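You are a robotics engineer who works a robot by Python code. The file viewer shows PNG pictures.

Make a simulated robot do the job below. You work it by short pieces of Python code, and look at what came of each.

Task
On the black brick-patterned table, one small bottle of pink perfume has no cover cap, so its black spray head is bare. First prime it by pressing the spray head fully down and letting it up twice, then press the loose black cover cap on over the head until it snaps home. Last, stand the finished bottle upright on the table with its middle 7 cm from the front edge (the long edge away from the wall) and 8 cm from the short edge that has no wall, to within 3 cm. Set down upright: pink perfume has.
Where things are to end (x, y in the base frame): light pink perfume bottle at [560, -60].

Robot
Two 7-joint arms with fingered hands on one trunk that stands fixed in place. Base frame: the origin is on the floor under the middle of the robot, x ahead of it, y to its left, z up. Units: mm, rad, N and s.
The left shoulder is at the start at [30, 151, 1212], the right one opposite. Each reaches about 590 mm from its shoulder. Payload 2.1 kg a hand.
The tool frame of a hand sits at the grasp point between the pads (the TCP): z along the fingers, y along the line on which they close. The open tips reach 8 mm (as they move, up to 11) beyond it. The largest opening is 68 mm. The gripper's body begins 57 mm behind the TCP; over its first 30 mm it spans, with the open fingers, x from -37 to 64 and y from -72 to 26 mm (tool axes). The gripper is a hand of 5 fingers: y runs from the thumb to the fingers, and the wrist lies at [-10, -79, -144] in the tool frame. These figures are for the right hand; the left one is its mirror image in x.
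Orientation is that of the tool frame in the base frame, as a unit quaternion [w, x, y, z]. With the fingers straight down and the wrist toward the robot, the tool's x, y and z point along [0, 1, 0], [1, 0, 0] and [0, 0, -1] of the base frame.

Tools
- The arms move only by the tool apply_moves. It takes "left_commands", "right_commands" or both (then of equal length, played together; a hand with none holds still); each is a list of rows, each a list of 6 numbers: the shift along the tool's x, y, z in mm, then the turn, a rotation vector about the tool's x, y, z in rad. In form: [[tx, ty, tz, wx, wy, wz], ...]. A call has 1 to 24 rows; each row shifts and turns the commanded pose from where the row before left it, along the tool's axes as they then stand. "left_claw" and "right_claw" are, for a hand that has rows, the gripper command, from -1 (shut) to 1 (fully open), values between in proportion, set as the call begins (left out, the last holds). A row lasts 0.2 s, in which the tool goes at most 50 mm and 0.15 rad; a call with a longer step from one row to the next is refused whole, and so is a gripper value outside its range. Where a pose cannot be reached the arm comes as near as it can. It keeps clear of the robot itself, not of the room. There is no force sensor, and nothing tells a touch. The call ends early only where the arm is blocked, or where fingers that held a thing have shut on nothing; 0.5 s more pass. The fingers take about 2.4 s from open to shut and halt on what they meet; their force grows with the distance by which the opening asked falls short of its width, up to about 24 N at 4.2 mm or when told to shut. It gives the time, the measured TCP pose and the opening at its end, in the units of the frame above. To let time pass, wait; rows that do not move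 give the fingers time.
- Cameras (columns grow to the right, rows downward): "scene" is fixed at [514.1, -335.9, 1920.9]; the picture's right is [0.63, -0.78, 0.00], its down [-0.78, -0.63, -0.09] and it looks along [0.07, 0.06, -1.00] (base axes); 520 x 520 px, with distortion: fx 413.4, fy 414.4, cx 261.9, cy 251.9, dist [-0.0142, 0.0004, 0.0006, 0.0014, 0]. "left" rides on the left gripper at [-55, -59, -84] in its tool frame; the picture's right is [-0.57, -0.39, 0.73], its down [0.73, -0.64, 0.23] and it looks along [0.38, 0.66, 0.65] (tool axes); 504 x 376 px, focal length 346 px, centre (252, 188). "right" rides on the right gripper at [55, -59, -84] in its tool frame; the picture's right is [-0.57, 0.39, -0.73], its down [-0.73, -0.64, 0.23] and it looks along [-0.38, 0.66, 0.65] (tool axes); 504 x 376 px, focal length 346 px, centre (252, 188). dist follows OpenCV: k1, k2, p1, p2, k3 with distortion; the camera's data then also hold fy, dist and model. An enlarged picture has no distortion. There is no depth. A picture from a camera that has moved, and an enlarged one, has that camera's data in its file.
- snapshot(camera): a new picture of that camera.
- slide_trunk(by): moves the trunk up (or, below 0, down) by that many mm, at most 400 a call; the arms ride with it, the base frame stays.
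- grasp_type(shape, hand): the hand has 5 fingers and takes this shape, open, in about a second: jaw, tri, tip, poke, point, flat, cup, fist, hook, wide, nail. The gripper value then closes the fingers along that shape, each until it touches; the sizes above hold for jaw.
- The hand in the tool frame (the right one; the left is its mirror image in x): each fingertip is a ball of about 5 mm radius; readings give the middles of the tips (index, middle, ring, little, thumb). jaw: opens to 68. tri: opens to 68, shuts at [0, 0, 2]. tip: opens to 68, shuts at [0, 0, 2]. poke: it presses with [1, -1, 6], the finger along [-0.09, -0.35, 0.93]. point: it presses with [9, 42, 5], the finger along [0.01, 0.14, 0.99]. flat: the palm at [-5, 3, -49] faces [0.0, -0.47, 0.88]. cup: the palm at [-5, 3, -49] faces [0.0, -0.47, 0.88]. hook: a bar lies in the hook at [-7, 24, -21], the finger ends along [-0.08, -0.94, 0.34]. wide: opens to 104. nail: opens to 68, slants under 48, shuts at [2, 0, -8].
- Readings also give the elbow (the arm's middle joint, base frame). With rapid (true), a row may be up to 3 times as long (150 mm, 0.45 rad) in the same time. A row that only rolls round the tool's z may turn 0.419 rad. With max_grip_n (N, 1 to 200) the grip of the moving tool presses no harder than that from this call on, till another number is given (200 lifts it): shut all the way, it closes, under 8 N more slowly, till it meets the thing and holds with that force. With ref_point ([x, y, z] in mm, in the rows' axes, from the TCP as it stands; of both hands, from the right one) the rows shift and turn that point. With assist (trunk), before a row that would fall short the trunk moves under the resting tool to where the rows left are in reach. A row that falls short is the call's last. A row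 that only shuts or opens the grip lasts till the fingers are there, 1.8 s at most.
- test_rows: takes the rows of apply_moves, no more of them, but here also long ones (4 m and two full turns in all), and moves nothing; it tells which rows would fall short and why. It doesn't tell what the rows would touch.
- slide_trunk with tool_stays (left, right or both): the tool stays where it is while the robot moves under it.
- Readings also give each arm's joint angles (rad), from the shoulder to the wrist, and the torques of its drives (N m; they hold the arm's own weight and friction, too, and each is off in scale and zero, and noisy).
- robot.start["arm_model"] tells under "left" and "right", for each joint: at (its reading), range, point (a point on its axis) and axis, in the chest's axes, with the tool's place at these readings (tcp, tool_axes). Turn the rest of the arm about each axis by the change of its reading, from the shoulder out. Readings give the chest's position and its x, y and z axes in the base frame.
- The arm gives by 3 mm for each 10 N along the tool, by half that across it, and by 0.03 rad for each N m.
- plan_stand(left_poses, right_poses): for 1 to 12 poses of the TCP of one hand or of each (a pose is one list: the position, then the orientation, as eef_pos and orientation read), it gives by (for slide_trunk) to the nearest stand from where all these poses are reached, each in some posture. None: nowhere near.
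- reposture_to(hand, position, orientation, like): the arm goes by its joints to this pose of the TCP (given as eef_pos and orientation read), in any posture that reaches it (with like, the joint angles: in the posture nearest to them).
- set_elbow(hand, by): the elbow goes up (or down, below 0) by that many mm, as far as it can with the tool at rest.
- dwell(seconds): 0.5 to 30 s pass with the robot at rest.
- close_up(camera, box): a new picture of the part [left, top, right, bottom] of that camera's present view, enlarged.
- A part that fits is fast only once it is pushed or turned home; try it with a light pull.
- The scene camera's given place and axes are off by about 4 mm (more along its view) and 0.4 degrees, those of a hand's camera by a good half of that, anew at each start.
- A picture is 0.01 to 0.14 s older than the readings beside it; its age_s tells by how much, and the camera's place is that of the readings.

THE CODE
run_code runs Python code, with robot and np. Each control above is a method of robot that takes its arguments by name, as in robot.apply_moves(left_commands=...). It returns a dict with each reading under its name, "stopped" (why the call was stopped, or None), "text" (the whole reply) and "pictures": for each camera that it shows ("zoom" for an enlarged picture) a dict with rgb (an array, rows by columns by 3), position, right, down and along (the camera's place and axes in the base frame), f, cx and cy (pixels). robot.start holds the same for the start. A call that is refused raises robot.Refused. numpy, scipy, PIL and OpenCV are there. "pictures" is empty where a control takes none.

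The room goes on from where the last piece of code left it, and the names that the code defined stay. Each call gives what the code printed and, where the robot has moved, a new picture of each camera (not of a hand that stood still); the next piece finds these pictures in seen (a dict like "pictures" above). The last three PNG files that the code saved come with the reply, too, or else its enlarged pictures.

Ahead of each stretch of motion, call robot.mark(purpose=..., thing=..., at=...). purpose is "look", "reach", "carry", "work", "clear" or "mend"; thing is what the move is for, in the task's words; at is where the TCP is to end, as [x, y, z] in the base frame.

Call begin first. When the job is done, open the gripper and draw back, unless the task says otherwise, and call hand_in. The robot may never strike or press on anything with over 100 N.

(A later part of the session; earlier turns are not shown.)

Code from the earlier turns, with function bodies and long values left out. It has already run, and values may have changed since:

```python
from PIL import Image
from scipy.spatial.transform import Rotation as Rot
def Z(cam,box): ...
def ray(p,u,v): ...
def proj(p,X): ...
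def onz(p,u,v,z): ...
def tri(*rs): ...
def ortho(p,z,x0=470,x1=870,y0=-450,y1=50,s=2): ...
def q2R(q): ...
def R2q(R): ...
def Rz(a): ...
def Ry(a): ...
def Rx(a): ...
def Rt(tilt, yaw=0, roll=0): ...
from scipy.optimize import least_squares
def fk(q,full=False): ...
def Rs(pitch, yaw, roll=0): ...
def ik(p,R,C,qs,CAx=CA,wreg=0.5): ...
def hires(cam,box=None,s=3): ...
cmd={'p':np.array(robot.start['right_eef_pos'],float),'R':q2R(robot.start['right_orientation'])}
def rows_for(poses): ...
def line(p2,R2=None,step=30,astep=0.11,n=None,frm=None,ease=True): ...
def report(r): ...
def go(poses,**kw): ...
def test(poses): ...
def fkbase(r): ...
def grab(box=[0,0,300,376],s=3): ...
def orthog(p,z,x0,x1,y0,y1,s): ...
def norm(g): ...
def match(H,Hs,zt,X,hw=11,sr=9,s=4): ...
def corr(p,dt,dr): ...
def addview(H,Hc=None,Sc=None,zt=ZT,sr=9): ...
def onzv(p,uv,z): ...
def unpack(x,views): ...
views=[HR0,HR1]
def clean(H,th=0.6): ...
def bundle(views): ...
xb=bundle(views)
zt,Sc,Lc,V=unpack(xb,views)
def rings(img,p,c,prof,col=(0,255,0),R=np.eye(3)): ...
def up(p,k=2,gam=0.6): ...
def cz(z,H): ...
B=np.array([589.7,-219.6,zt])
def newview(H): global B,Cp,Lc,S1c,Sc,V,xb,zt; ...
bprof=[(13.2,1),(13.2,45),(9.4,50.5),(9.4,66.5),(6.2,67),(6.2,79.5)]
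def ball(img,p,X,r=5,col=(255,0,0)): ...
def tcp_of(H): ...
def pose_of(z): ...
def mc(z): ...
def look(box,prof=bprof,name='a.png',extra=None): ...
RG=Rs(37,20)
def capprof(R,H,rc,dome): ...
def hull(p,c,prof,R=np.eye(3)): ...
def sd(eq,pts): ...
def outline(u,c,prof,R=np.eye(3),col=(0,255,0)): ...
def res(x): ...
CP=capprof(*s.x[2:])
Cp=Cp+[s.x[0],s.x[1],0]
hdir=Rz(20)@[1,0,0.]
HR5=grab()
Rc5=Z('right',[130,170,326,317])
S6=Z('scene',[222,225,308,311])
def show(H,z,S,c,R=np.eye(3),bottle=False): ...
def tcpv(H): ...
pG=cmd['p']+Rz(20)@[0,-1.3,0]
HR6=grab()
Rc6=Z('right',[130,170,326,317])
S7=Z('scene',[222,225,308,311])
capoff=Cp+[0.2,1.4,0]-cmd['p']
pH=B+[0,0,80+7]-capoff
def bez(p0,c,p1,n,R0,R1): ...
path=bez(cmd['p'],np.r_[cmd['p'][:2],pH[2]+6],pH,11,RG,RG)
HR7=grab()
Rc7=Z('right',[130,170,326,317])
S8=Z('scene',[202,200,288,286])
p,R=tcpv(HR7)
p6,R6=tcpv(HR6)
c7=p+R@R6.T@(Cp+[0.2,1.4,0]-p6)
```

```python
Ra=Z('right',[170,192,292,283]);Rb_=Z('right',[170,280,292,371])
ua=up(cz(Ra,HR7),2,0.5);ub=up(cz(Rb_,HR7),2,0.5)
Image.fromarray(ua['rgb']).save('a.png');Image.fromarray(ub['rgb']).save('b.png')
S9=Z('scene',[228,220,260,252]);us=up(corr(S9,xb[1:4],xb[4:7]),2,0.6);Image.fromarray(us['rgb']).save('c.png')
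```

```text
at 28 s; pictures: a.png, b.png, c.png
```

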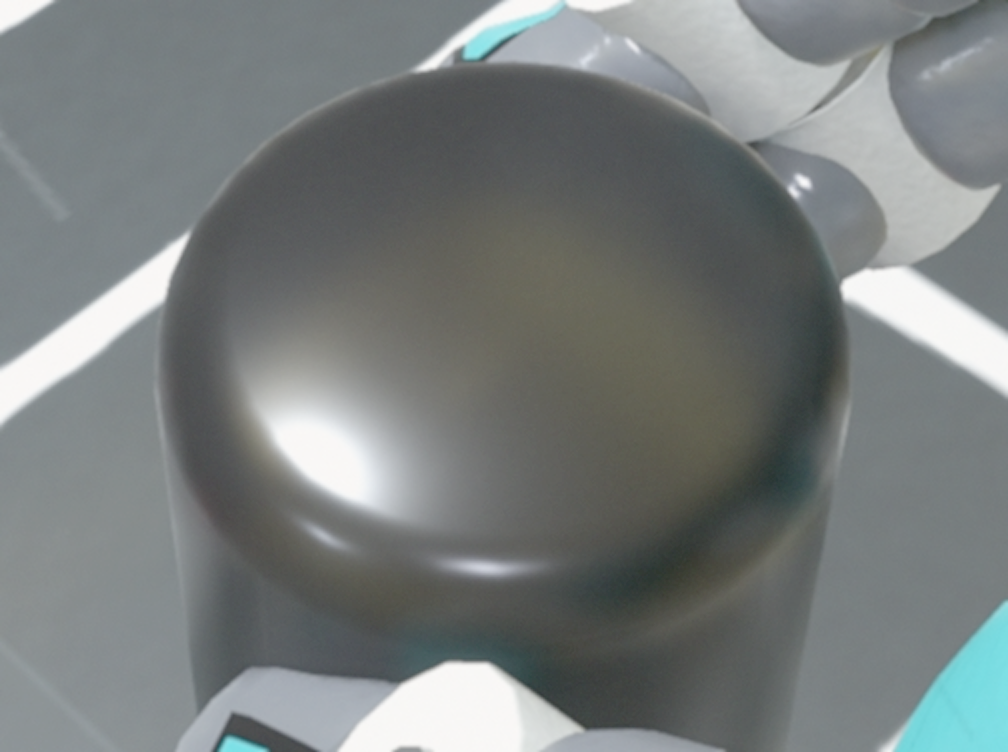

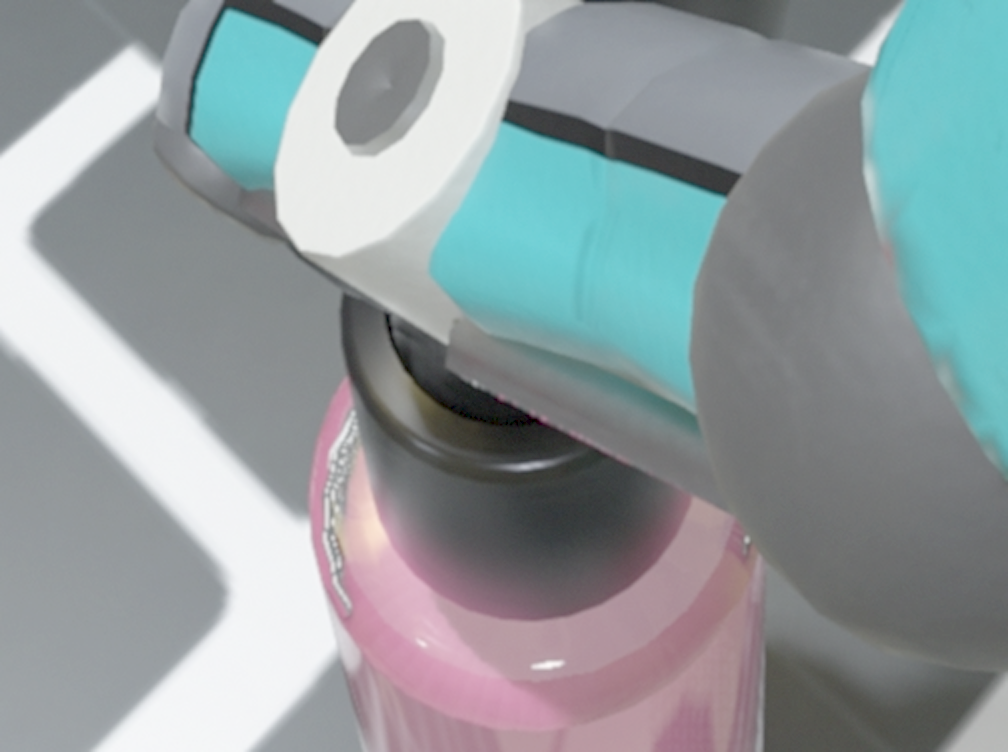

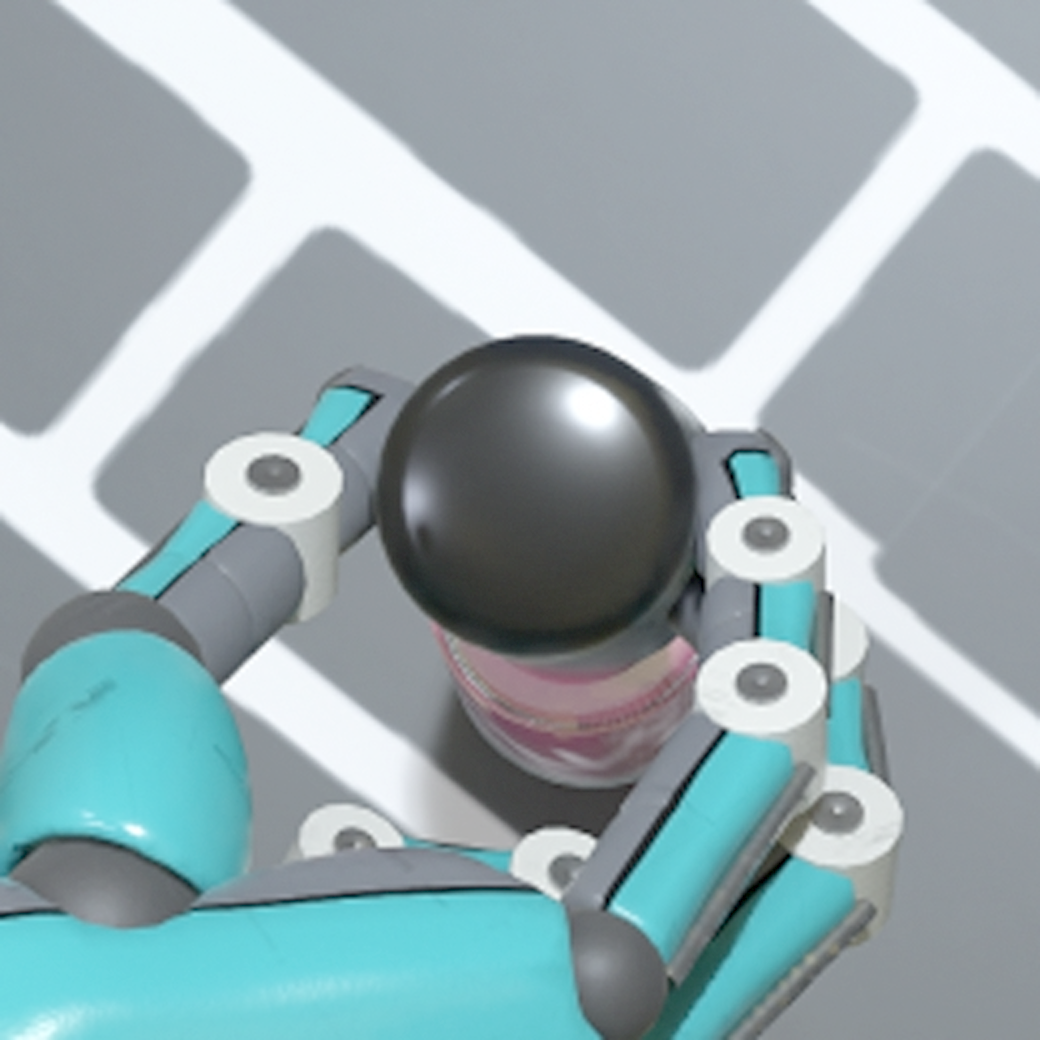

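```python
pa=[(195,700),(186,610),(172,510),(157,385),(165,300),(190,230),(240,168),(320,108),(415,71),(500,63),(590,70),(660,92),(740,143),(800,205),(842,290),(851,380),(838,470),(822,560),(806,650),(793,730)]
ps=[(540,335),(480,348),(430,378),(395,425),(378,490),(390,560),(430,620),(480,652),(550,671),(620,665),(670,638),(610,350),(660,383),(695,422)]
def fitcap(obs,c0,x0=None):
    def res(x):
        R=Rot.from_rotvec([x[3],x[4],0]).as_matrix()
        return np.concatenate([sd(hull(u,c0+x[:3],CP,R)[1],pts)/w for u,pts,w in obs])
    def jac(x):
        h=[.02,.02,.02,5e-4,5e-4];return np.stack([(res(x+np.eye(5)[i]*h[i])-res(x-np.eye(5)[i]*h[i]))/2/h[i] for i in range(5)],1)
    s=least_squares(res,np.zeros(5) if x0 is None else x0,jac=jac,loss='soft_l1')
    c=c0+s.x[:3];R=Rot.from_rotvec([s.x[3],s.x[4],0]).as_matrix()
    print('bottom-B',c-B,'top-B',c+R[:,2]*40.65-B,'tilt deg',np.degrees(s.x[3:]),'rms',s.fun.std(),'sd',np.sqrt(np.diag(np.linalg.inv(s.jac.T@s.jac)))*[1,1,1,57,57])
    return c,R
fitcap([(ua,pa,2)],c7)
c,Rcap=fitcap([(ua,pa,2),(us,ps,2)],c7)
outline(ua,c,CP,Rcap);outline(us,c,CP,Rcap);rings(us['rgb'],us,c,[(12.8,35.3)],(255,0,0),Rcap);outline(ub,c,CP,Rcap);rings(ub['rgb'],ub,B,bprof,(255,255,0))
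for n,u in zip('abc',(ua,ub,us)):Image.fromarray(u['rgb']).save(n+'.png')
```

```text
bottom-B [ 0.675 -0.139 88.362] top-B [ -2.338  -1.085 128.889] tilt deg [ 1.335 -4.251] rms 0.4811184613130374 sd [0.308 0.349 0.163 0.758 0.695]
bottom-B [ 1.051 -0.55  87.758] top-B [ -1.839  -1.504 128.294] tilt deg [ 1.345 -4.077] rms 1.2923045681681185 sd [0.198 0.205 0.099 0.381 0.371]
at 28 s; pictures: a.png, b.png, c.png
```

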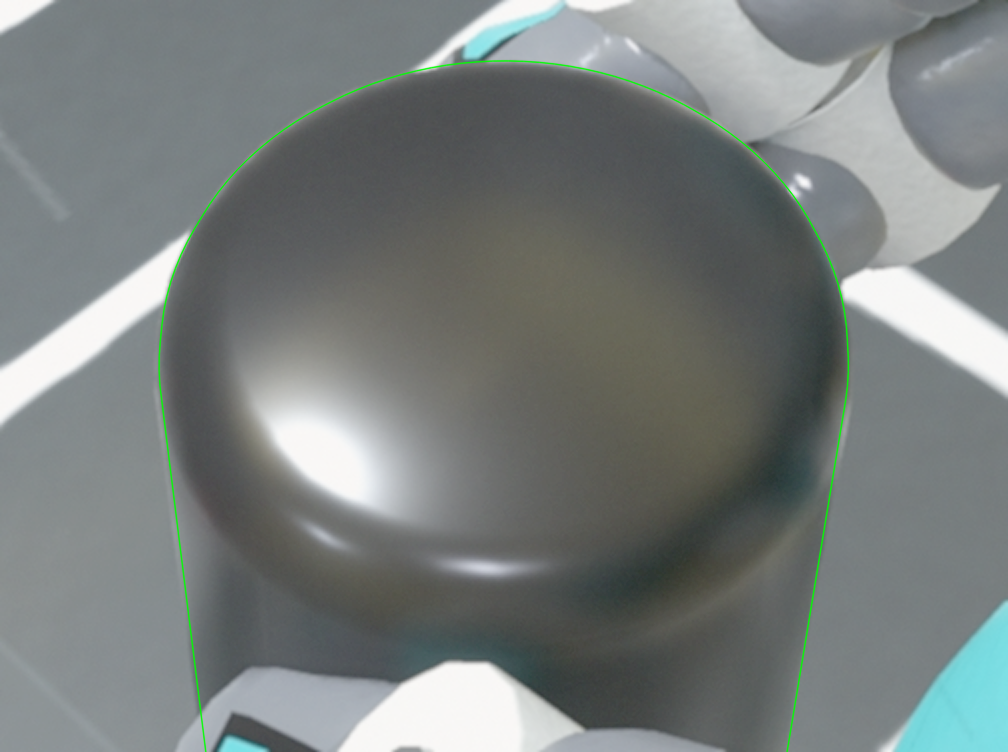

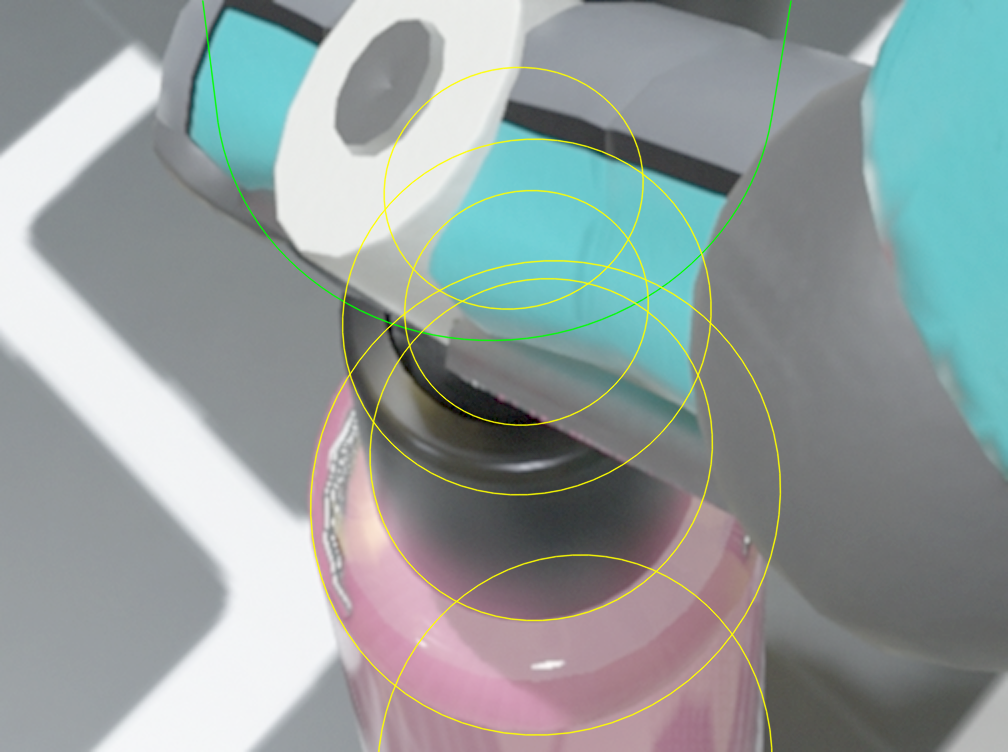

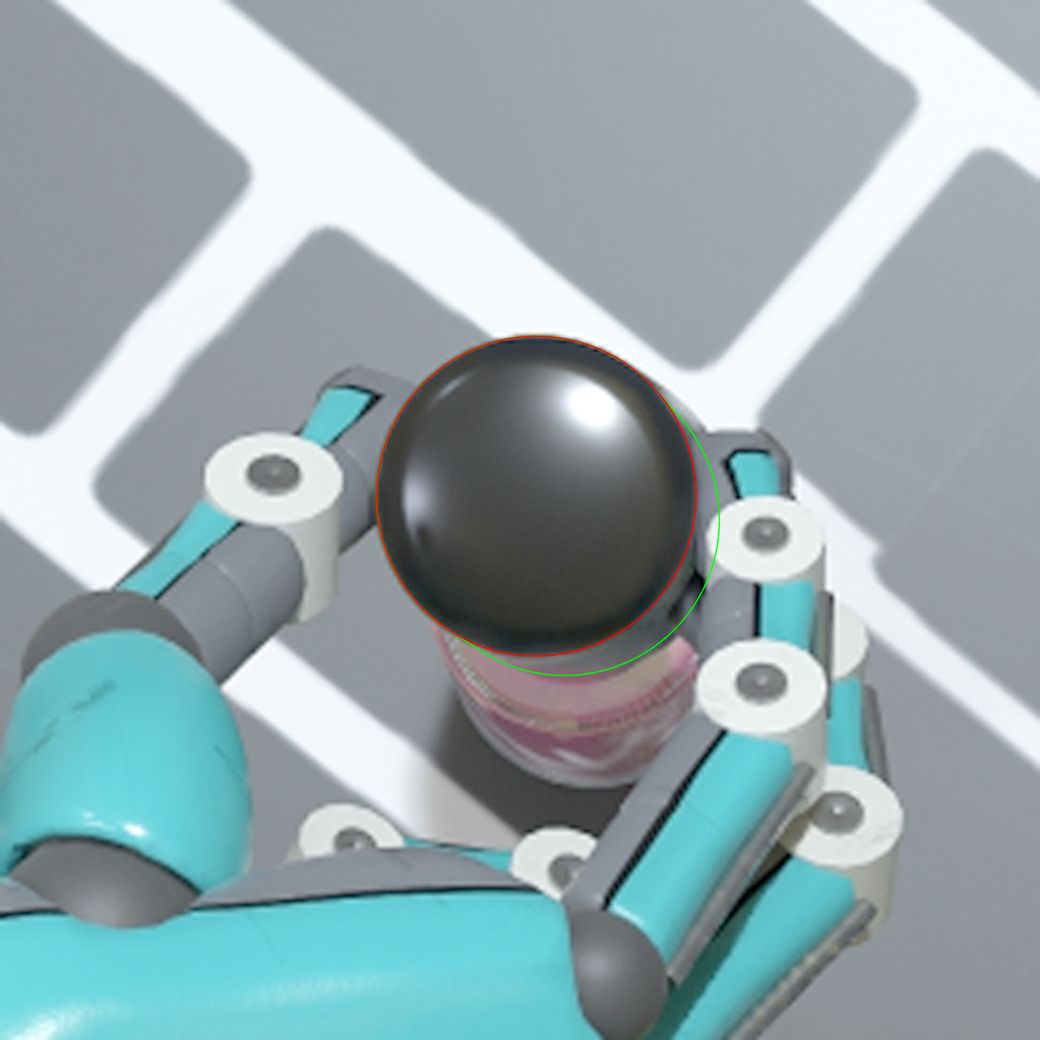

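```python
B=B+[0.45,0.1,0];Buv=proj(Sc,B)
c=c+[0.25,0.2,0]
Rfix=Rot.from_rotvec(np.radians([-1.6,4.5,0])).as_matrix()
RG2=Rfix@RG
off=Rfix@(cmd['p']-c)    # commanded TCP relative to the cap's bottom centre
def at(h,d=(0,0)): return B+[d[0],d[1],h]+off
path=line(at(83),RG2,n=2)+line(at(71),RG2,n=3,frm=(at(83),RG2),ease=False)
robot.mark(purpose='carry',thing='black cover cap',at=[float(v) for v in at(71)])
go(path)
def views3(h,d=(0,0),R=np.eye(3)):
    global ua,ub,us,Hn
    Hn=grab();Ra=Z('right',[170,192,292,283]);Rb_=Z('right',[170,280,292,371]);S9=Z('scene',[228,220,260,252])
    import io,contextlib
    with contextlib.redirect_stdout(io.StringIO()): newview(Hn)
    print('matches',len(Hn['m']),'B',B,'tcp',tcpv(Hn)[0],tcpv(Hn)[0]-cmd['p'])
    ua=up(cz(Ra,Hn),2,0.5);ub=up(cz(Rb_,Hn),2,0.5);us=up(corr(S9,xb[1:4],xb[4:7]),2,0.6)
    c=B+[d[0],d[1],h]
    for n,u in zip('abc',(ua,ub,us)):
        u['raw']=u['rgb'].copy();outline(u,c,CP,R)
        if n=='b': rings(u['rgb'],u,B,[(13,45),(9.1,50.5)],(255,255,0))
        Image.fromarray(u['rgb']).save(n+'.png')
views3(71)
```

```text
t 29.5 stopped None pos [ 589.9 -220.7  897. ] err [ 0.23   0.107 -0.724] roterr [ 0.001 -0.004 -0.003] w 15.3
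  tips [[6.4, 13.4, 3.2], [-4.6, 13.8, 2.5], [-15.5, -4.3, -43.2], [-23.4, -4.1, -45.3], [3.4, -14.6, 1.8]]
  q [1.555, 0.206, -0.225, 0.984, -0.099, -1.365, 1.485] tau [6.07, 0.07, 0.55, 1.25, -0.23, 0.25, 0.01] elbow [280.0, -190.4, 873.2] chest [52.7, -1.7, 902.8]
cam in tool [ 55.931 -57.648 -84.438] [-0.379  0.663  0.645] [-0.566  0.385 -0.729]
matches 17 B [ 589.478 -220.045  801.18 ] tcp [ 590.75  -220.461  898.132] [1.079 0.346 0.409]
at 29 s; pictures: scene, right, a.png, b.png, c.png
```

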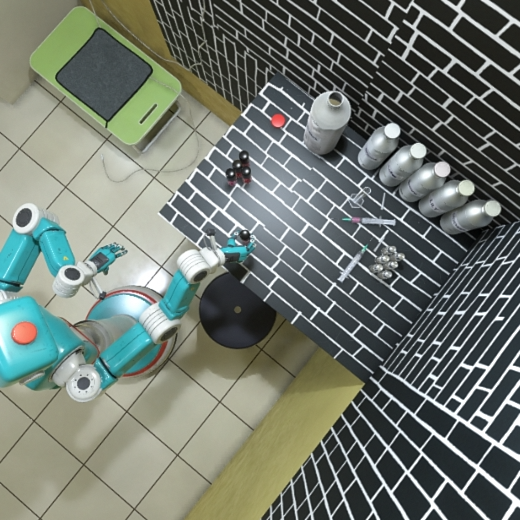

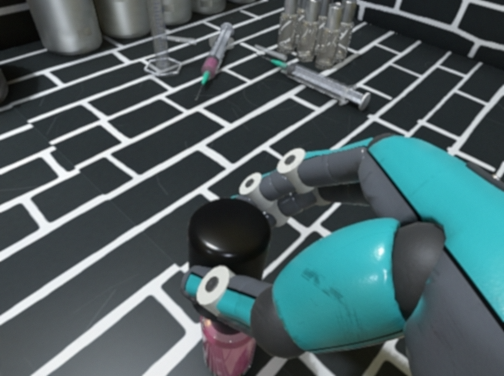

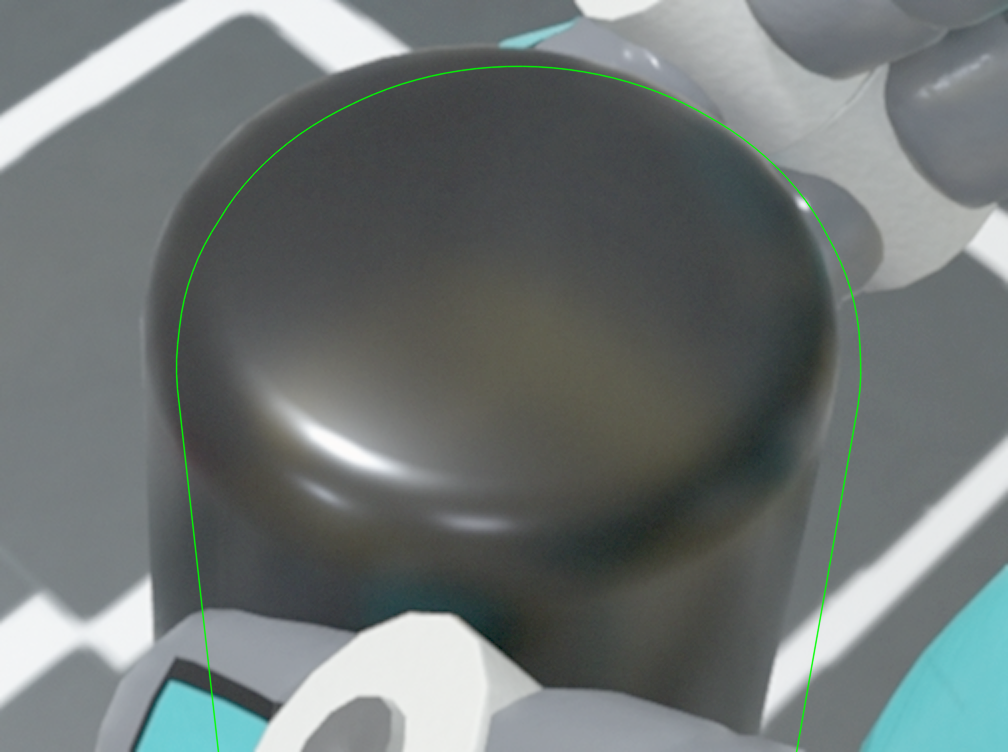

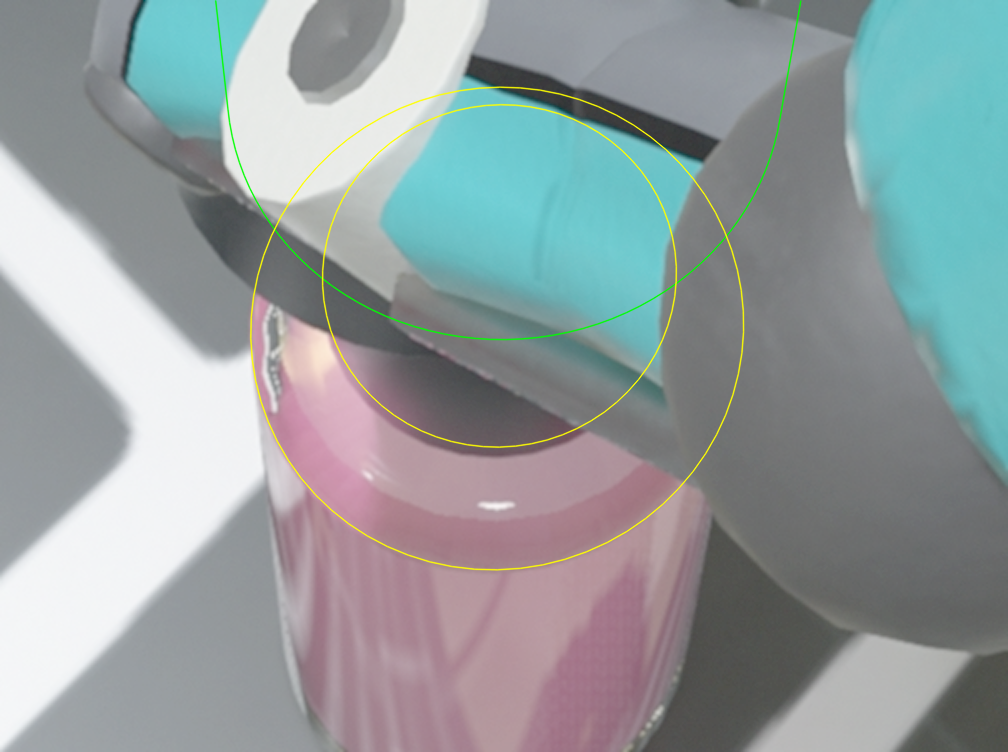

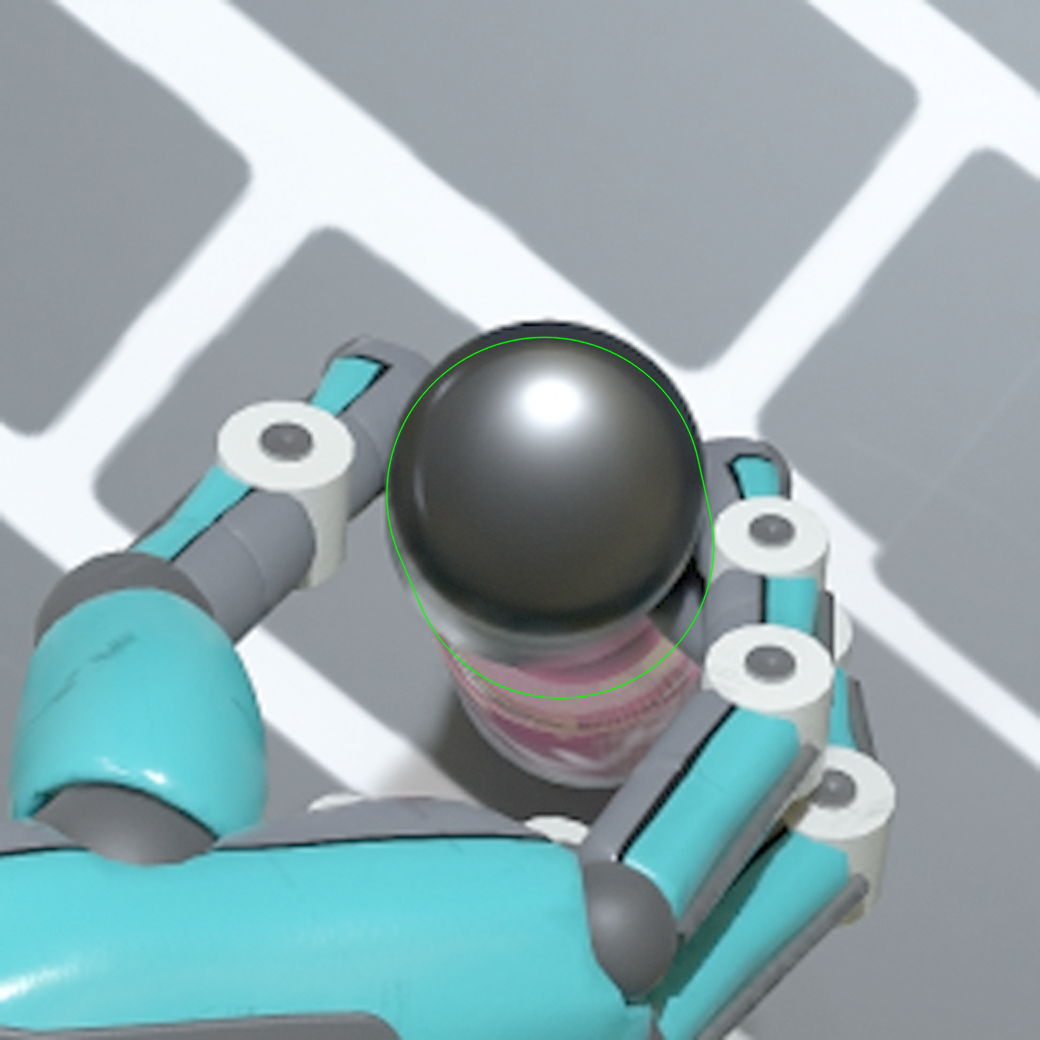

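```python
pa=[(153,630),(151,575),(146,460),(141,325),(158,230),(215,148),(270,100),(330,72),(410,50),(500,45),(570,54),(650,80),(720,120),(780,170),(820,235),(838,305),(836,390),(815,490),(795,575),(778,645),(760,730)]
pb=[(178,190),(205,240),(255,292),(300,323),(350,343),(400,353)]
ps=[(548,321),(480,333),(430,365),(398,420),(384,505),(398,580),(440,640),(490,665),(545,671),(600,655),(645,620),(620,337),(670,378),(700,435)]
c,Rcap=fitcap([(ua,pa,2),(ub,pb,2),(us,ps,2)],B+[0,0,71])
for n,u in zip('abc',(ua,ub,us)):
    u['rgb']=u['raw'].copy();outline(u,c,CP,Rcap);Image.fromarray(u['rgb']).save(n+'.png')
p,R=tcpv(Hn);print('tips in cap frame',(Rz(20).T@Rcap.T@(p[:,None]+R@Hn['tips'].T-c[:,None])).T)
```

```text
bottom-B [ 0.367  3.269 72.958] top-B [  0.857   0.312 113.498] tilt deg [4.171 0.692] rms 1.2015769780674377 sd [0.1   0.057 0.138 0.191 0.282]
tips in cap frame [[  6.585 -15.209  27.734]
 [ -1.333 -16.148  20.114]
 [-42.472   3.529  41.451]
 [-49.341   3.017  37.044]
 [  3.541  12.631  24.474]]
at 29 s; pictures: a.png, b.png, c.png
```

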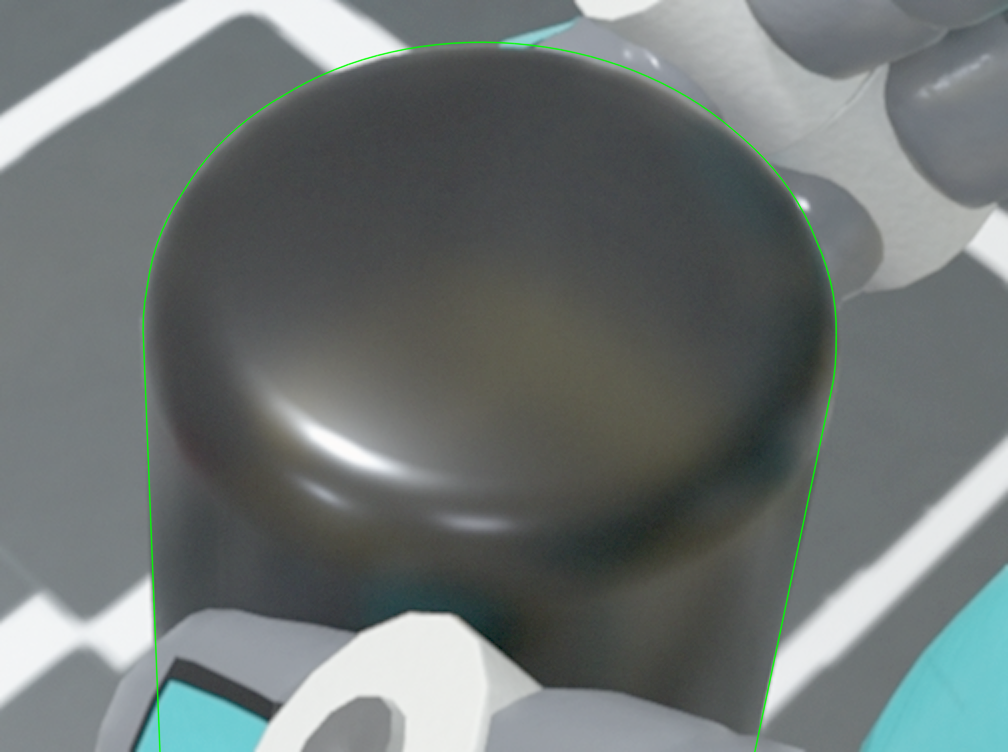

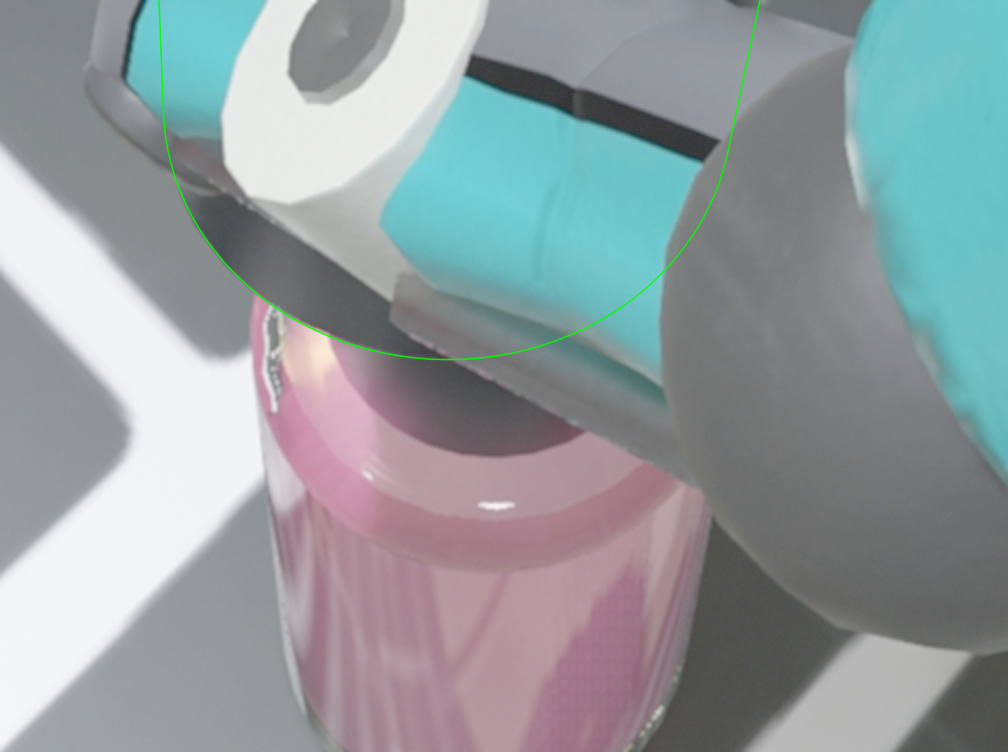

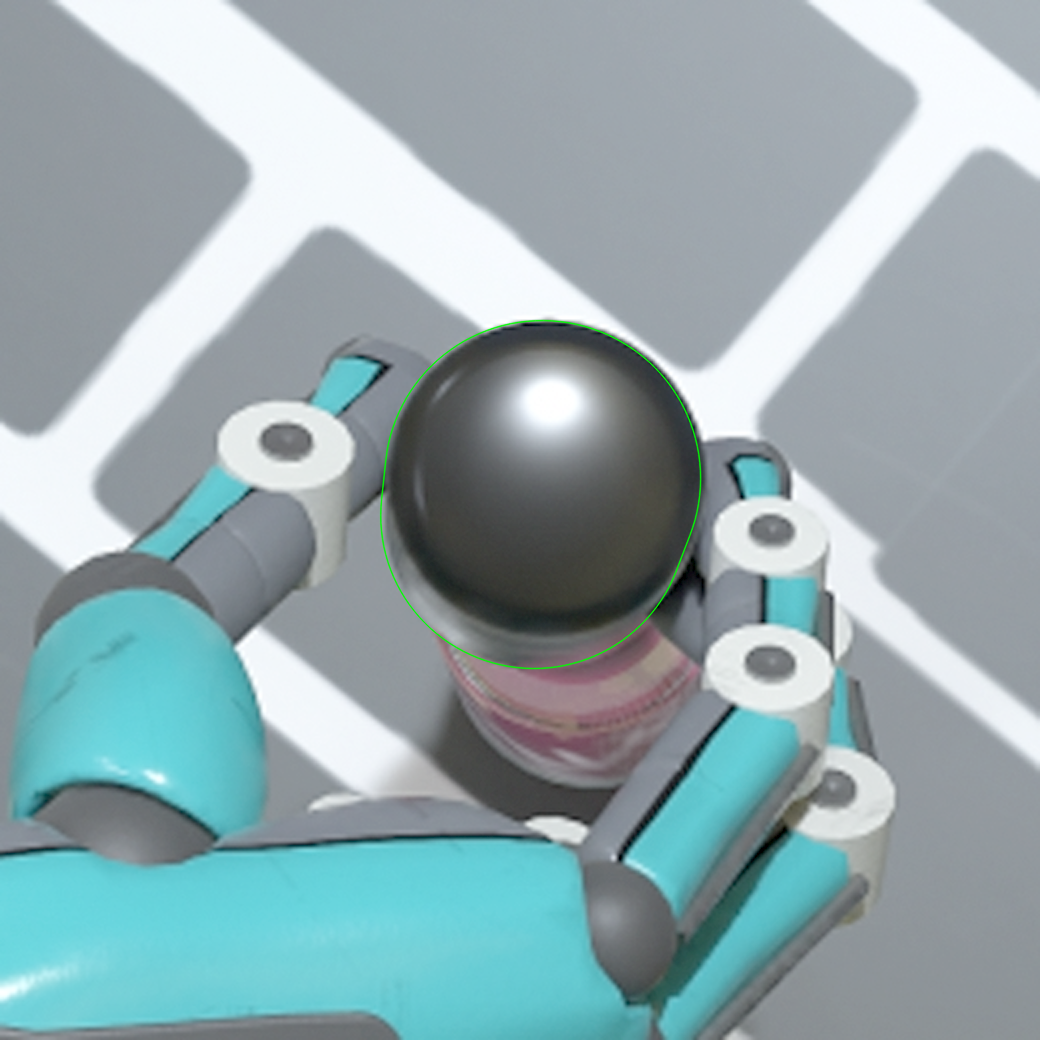

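```python
Rfix=Rcap.T
RG3=Rfix@cmd['R'];off=Rfix@(cmd['p']-c)
robot.mark(purpose='carry',thing='black cover cap',at=[float(v) for v in at(69)])
go(line(at(69),RG3,n=2))
views3(69)
```

```text
t 30.2 stopped None pos [ 589.2 -221.1  892.5] err [ 0.183  1.25  -1.493] roterr [ 0.003  0.004 -0.001] w 15.2
  tips [[6.2, 12.7, 2.2], [-4.6, 13.8, 2.5], [-16.2, -3.1, -42.7], [-23.4, -4.1, -45.3], [1.4, -14.7, 2.1]]
  q [1.522, 0.216, -0.255, 1.023, -0.131, -1.353, 1.471] tau [5.31, 0.58, 0.5, 1.08, -0.28, 0.18, -0.04] elbow [280.7, -190.5, 867.7] chest [52.7, -1.7, 902.8]
cam in tool [ 55.376 -58.287 -83.546] [-0.375  0.665  0.646] [-0.566  0.387 -0.728]
matches 19 B [ 589.688 -219.934  801.05 ] tcp [ 589.973 -222.042  893.217] [ 0.956  0.307 -0.775]
at 30 s; pictures: scene, right, a.png, b.png, c.png
```

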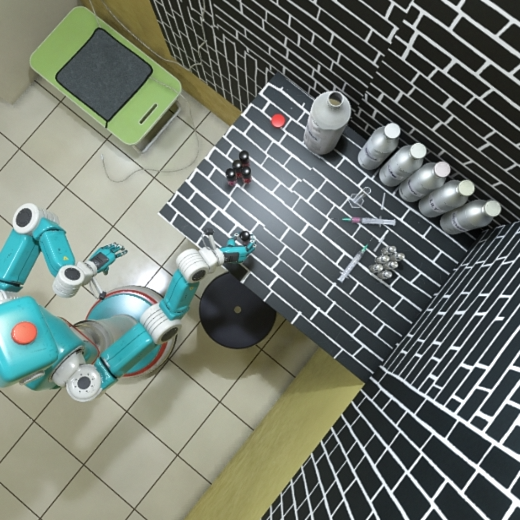

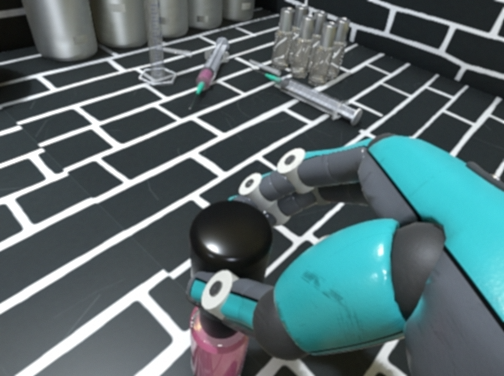

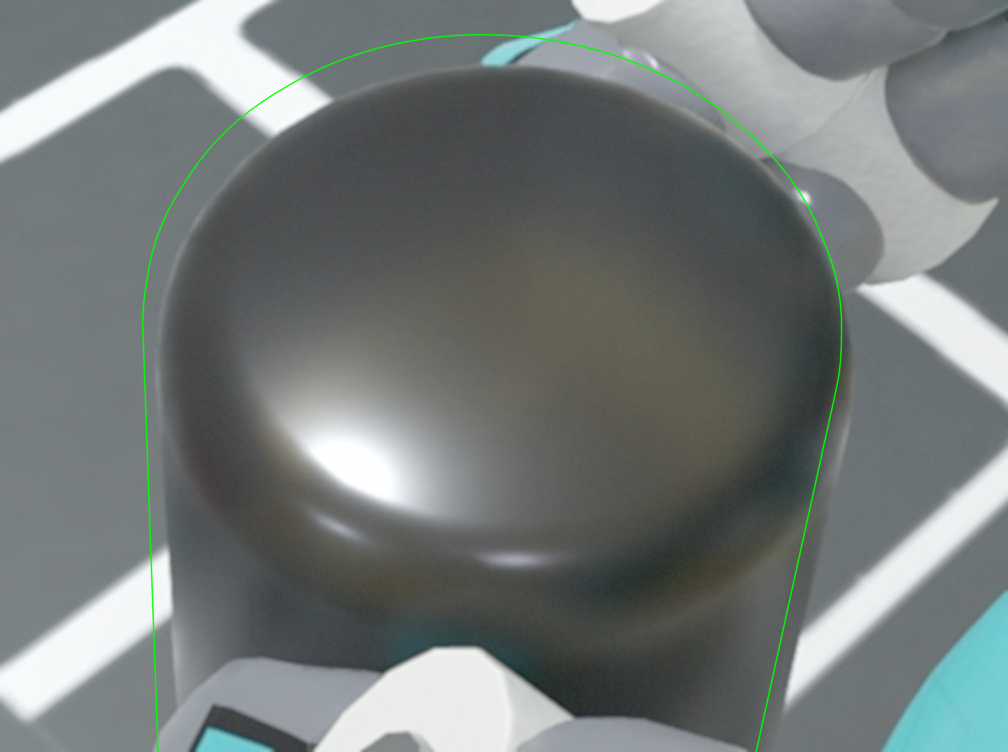

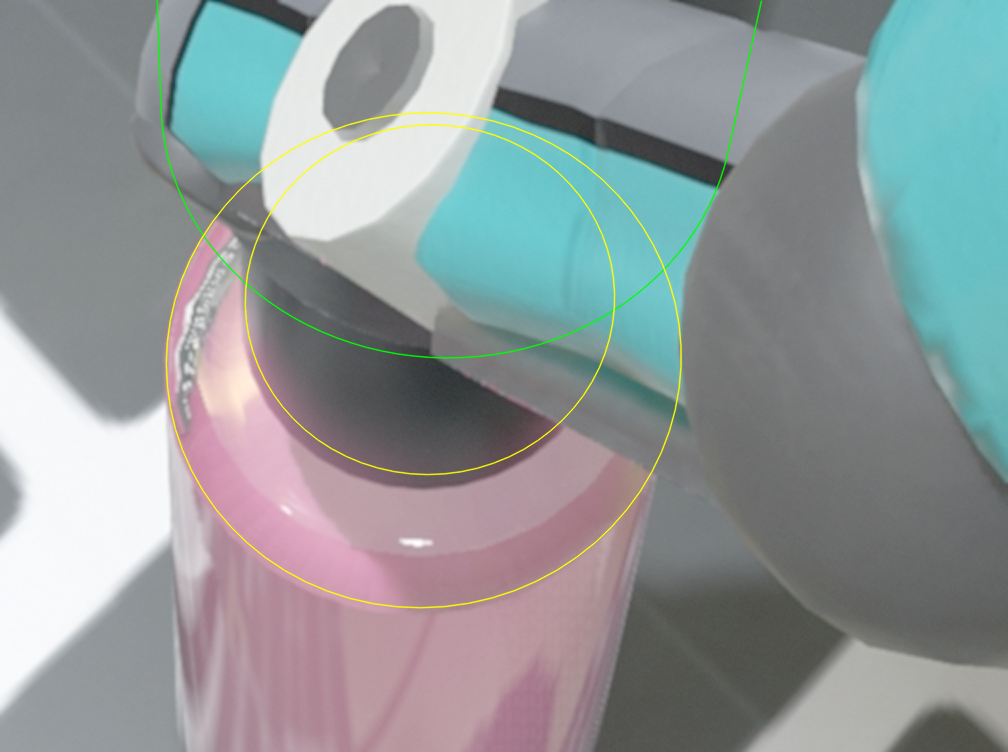

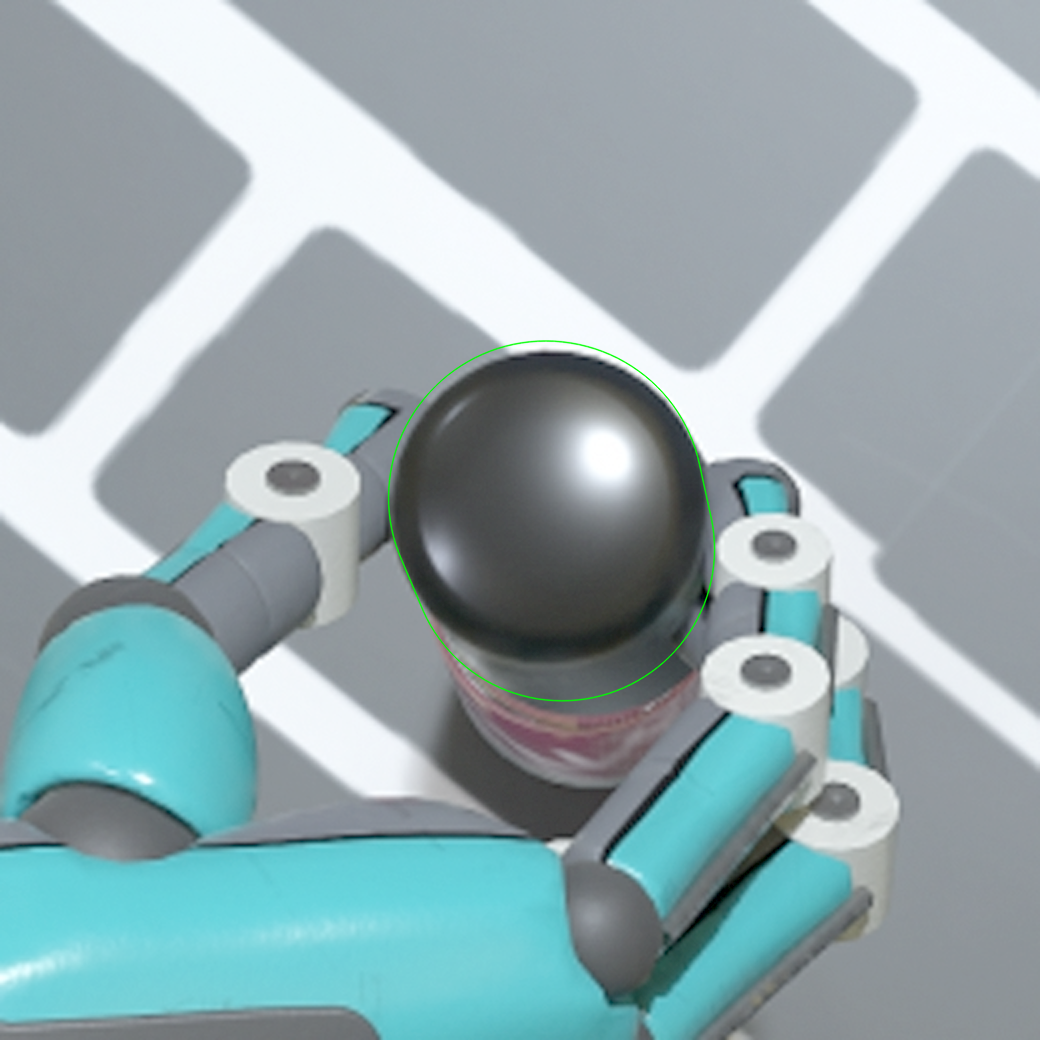

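```python
pa=[(175,700),(171,605),(168,550),(157,385),(170,280),(210,200),(272,137),(333,99),(410,74),(500,66),(600,77),(680,107),(757,158),(815,228),(846,305),(852,390),(838,480),(818,570),(800,638),(785,705)]
pb=[(235,235),(275,285),(330,322),(390,343)]
ps=[(550,351),(490,363),(440,395),(408,440),(393,510),(405,580),(445,648),(490,690),(560,712),(610,712),(660,697),(692,672),(620,367),(670,405),(703,460)]
c,Rcap=fitcap([(ua,pa,2),(ub,pb,4),(us,ps,2)],B+[0,0,68])
for n,u in zip('abc',(ua,ub,us)):
    u['rgb']=u['raw'].copy();outline(u,c,CP,Rcap);Image.fromarray(u['rgb']).save(n+'.png')
p,R=tcpv(Hn);print('tips in cap frame',(Rz(20).T@Rcap.T@(p[:,None]+R@Hn['tips'].T-c[:,None])).T)
```

```text
bottom-B [-0.088 -1.654 67.218] top-B [ -0.434  -0.217 107.841] tilt deg [-2.025 -0.488] rms 1.293722110364419 sd [0.119 0.11  0.102 0.222 0.257]
tips in cap frame [[  5.871 -14.073  28.376]
 [ -1.205 -15.397  20.244]
 [-42.33    2.253  41.702]
 [-49.107   3.165  38.12 ]
 [  2.626  13.22   24.092]]
at 30 s; pictures: a.png, b.png, c.png
```

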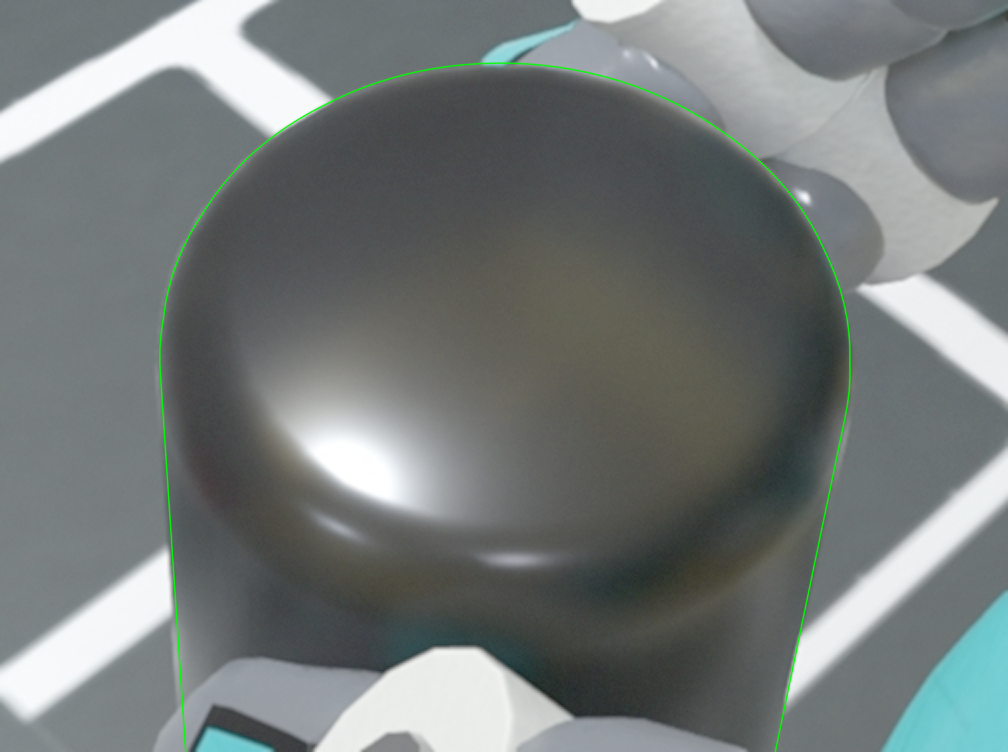

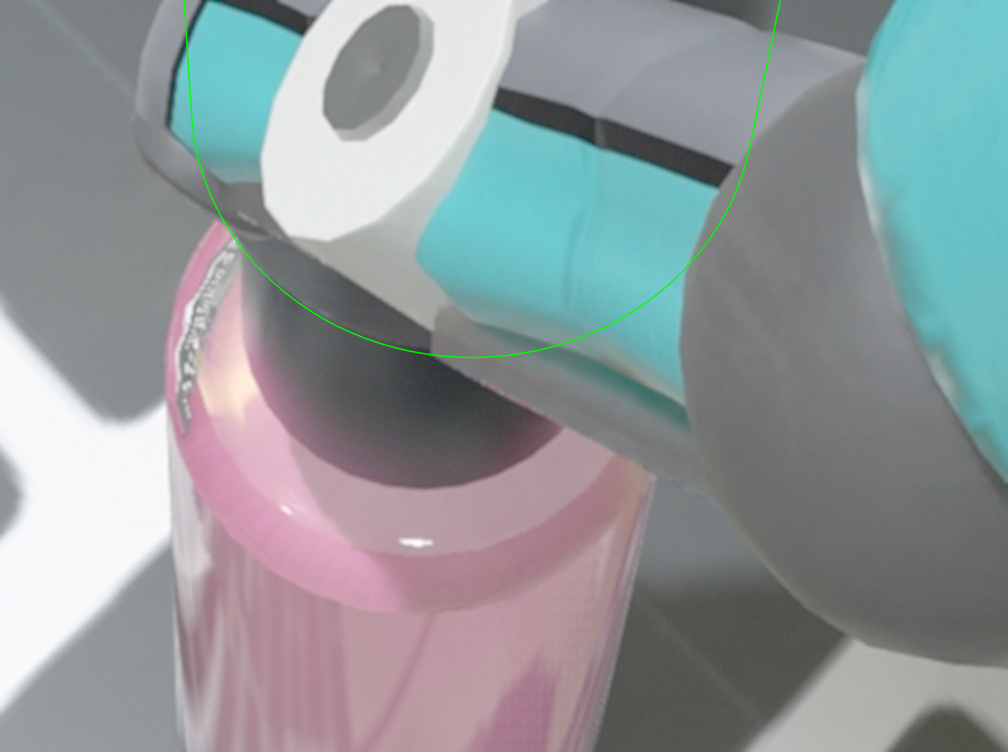

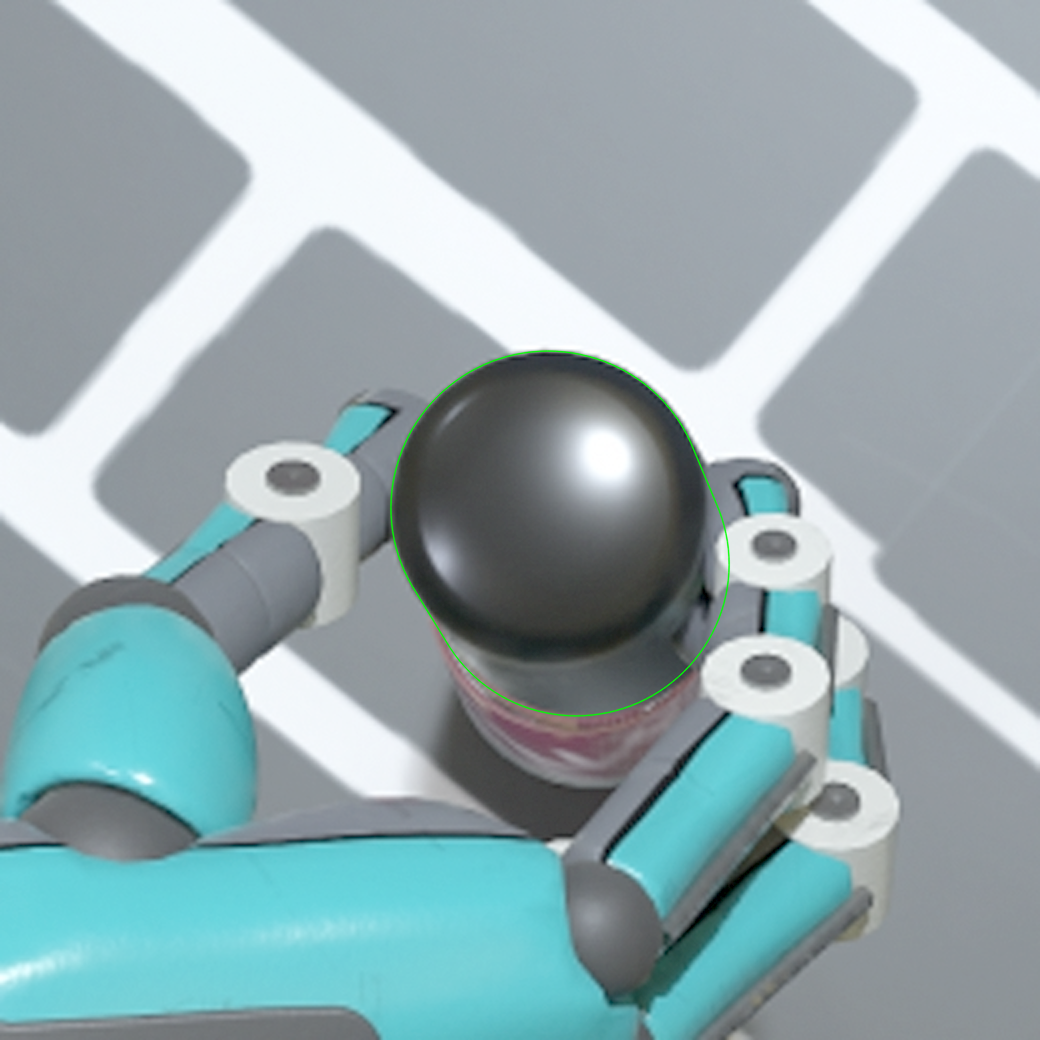

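```python
Rfix=Rot.from_rotvec(0.8*Rot.from_matrix(Rcap.T).as_rotvec()).as_matrix()
RG4=Rfix@cmd['R'];off=Rfix@(cmd['p']-c)
robot.mark(purpose='work',thing='black cover cap: press it on over the head',at=[float(v) for v in at(55)])
go([(at(h),RG4) for h in (67,65,62,58.5,55)])
views3(55)
```

```text
t 31.6 stopped None pos [ 588.3 -220.2  881.7] err [-0.981  1.223 -0.046] roterr [-0.     0.001 -0.004] w 15.0
  tips [[5.1, 12.9, 2.0], [-3.5, 14.4, 2.8], [-16.2, -3.1, -42.7], [-23.4, -4.1, -45.3], [-4.7, -13.8, 1.3]]
  q [1.485, 0.216, -0.243, 1.044, -0.124, -1.349, 1.487] tau [5.04, 0.1, 0.62, 1.12, -0.35, 0.11, 0.0] elbow [280.1, -191.3, 857.7] chest [52.8, -1.7, 902.7]
cam in tool [ 55.466 -57.937 -80.714] [-0.376  0.663  0.647] [-0.568  0.387 -0.727]
matches 18 B [ 590.054 -219.942  800.771] tcp [ 589.944 -220.621  881.348] [ 0.664  0.802 -0.398]
at 32 s; pictures: scene, right, a.png, b.png, c.png
```

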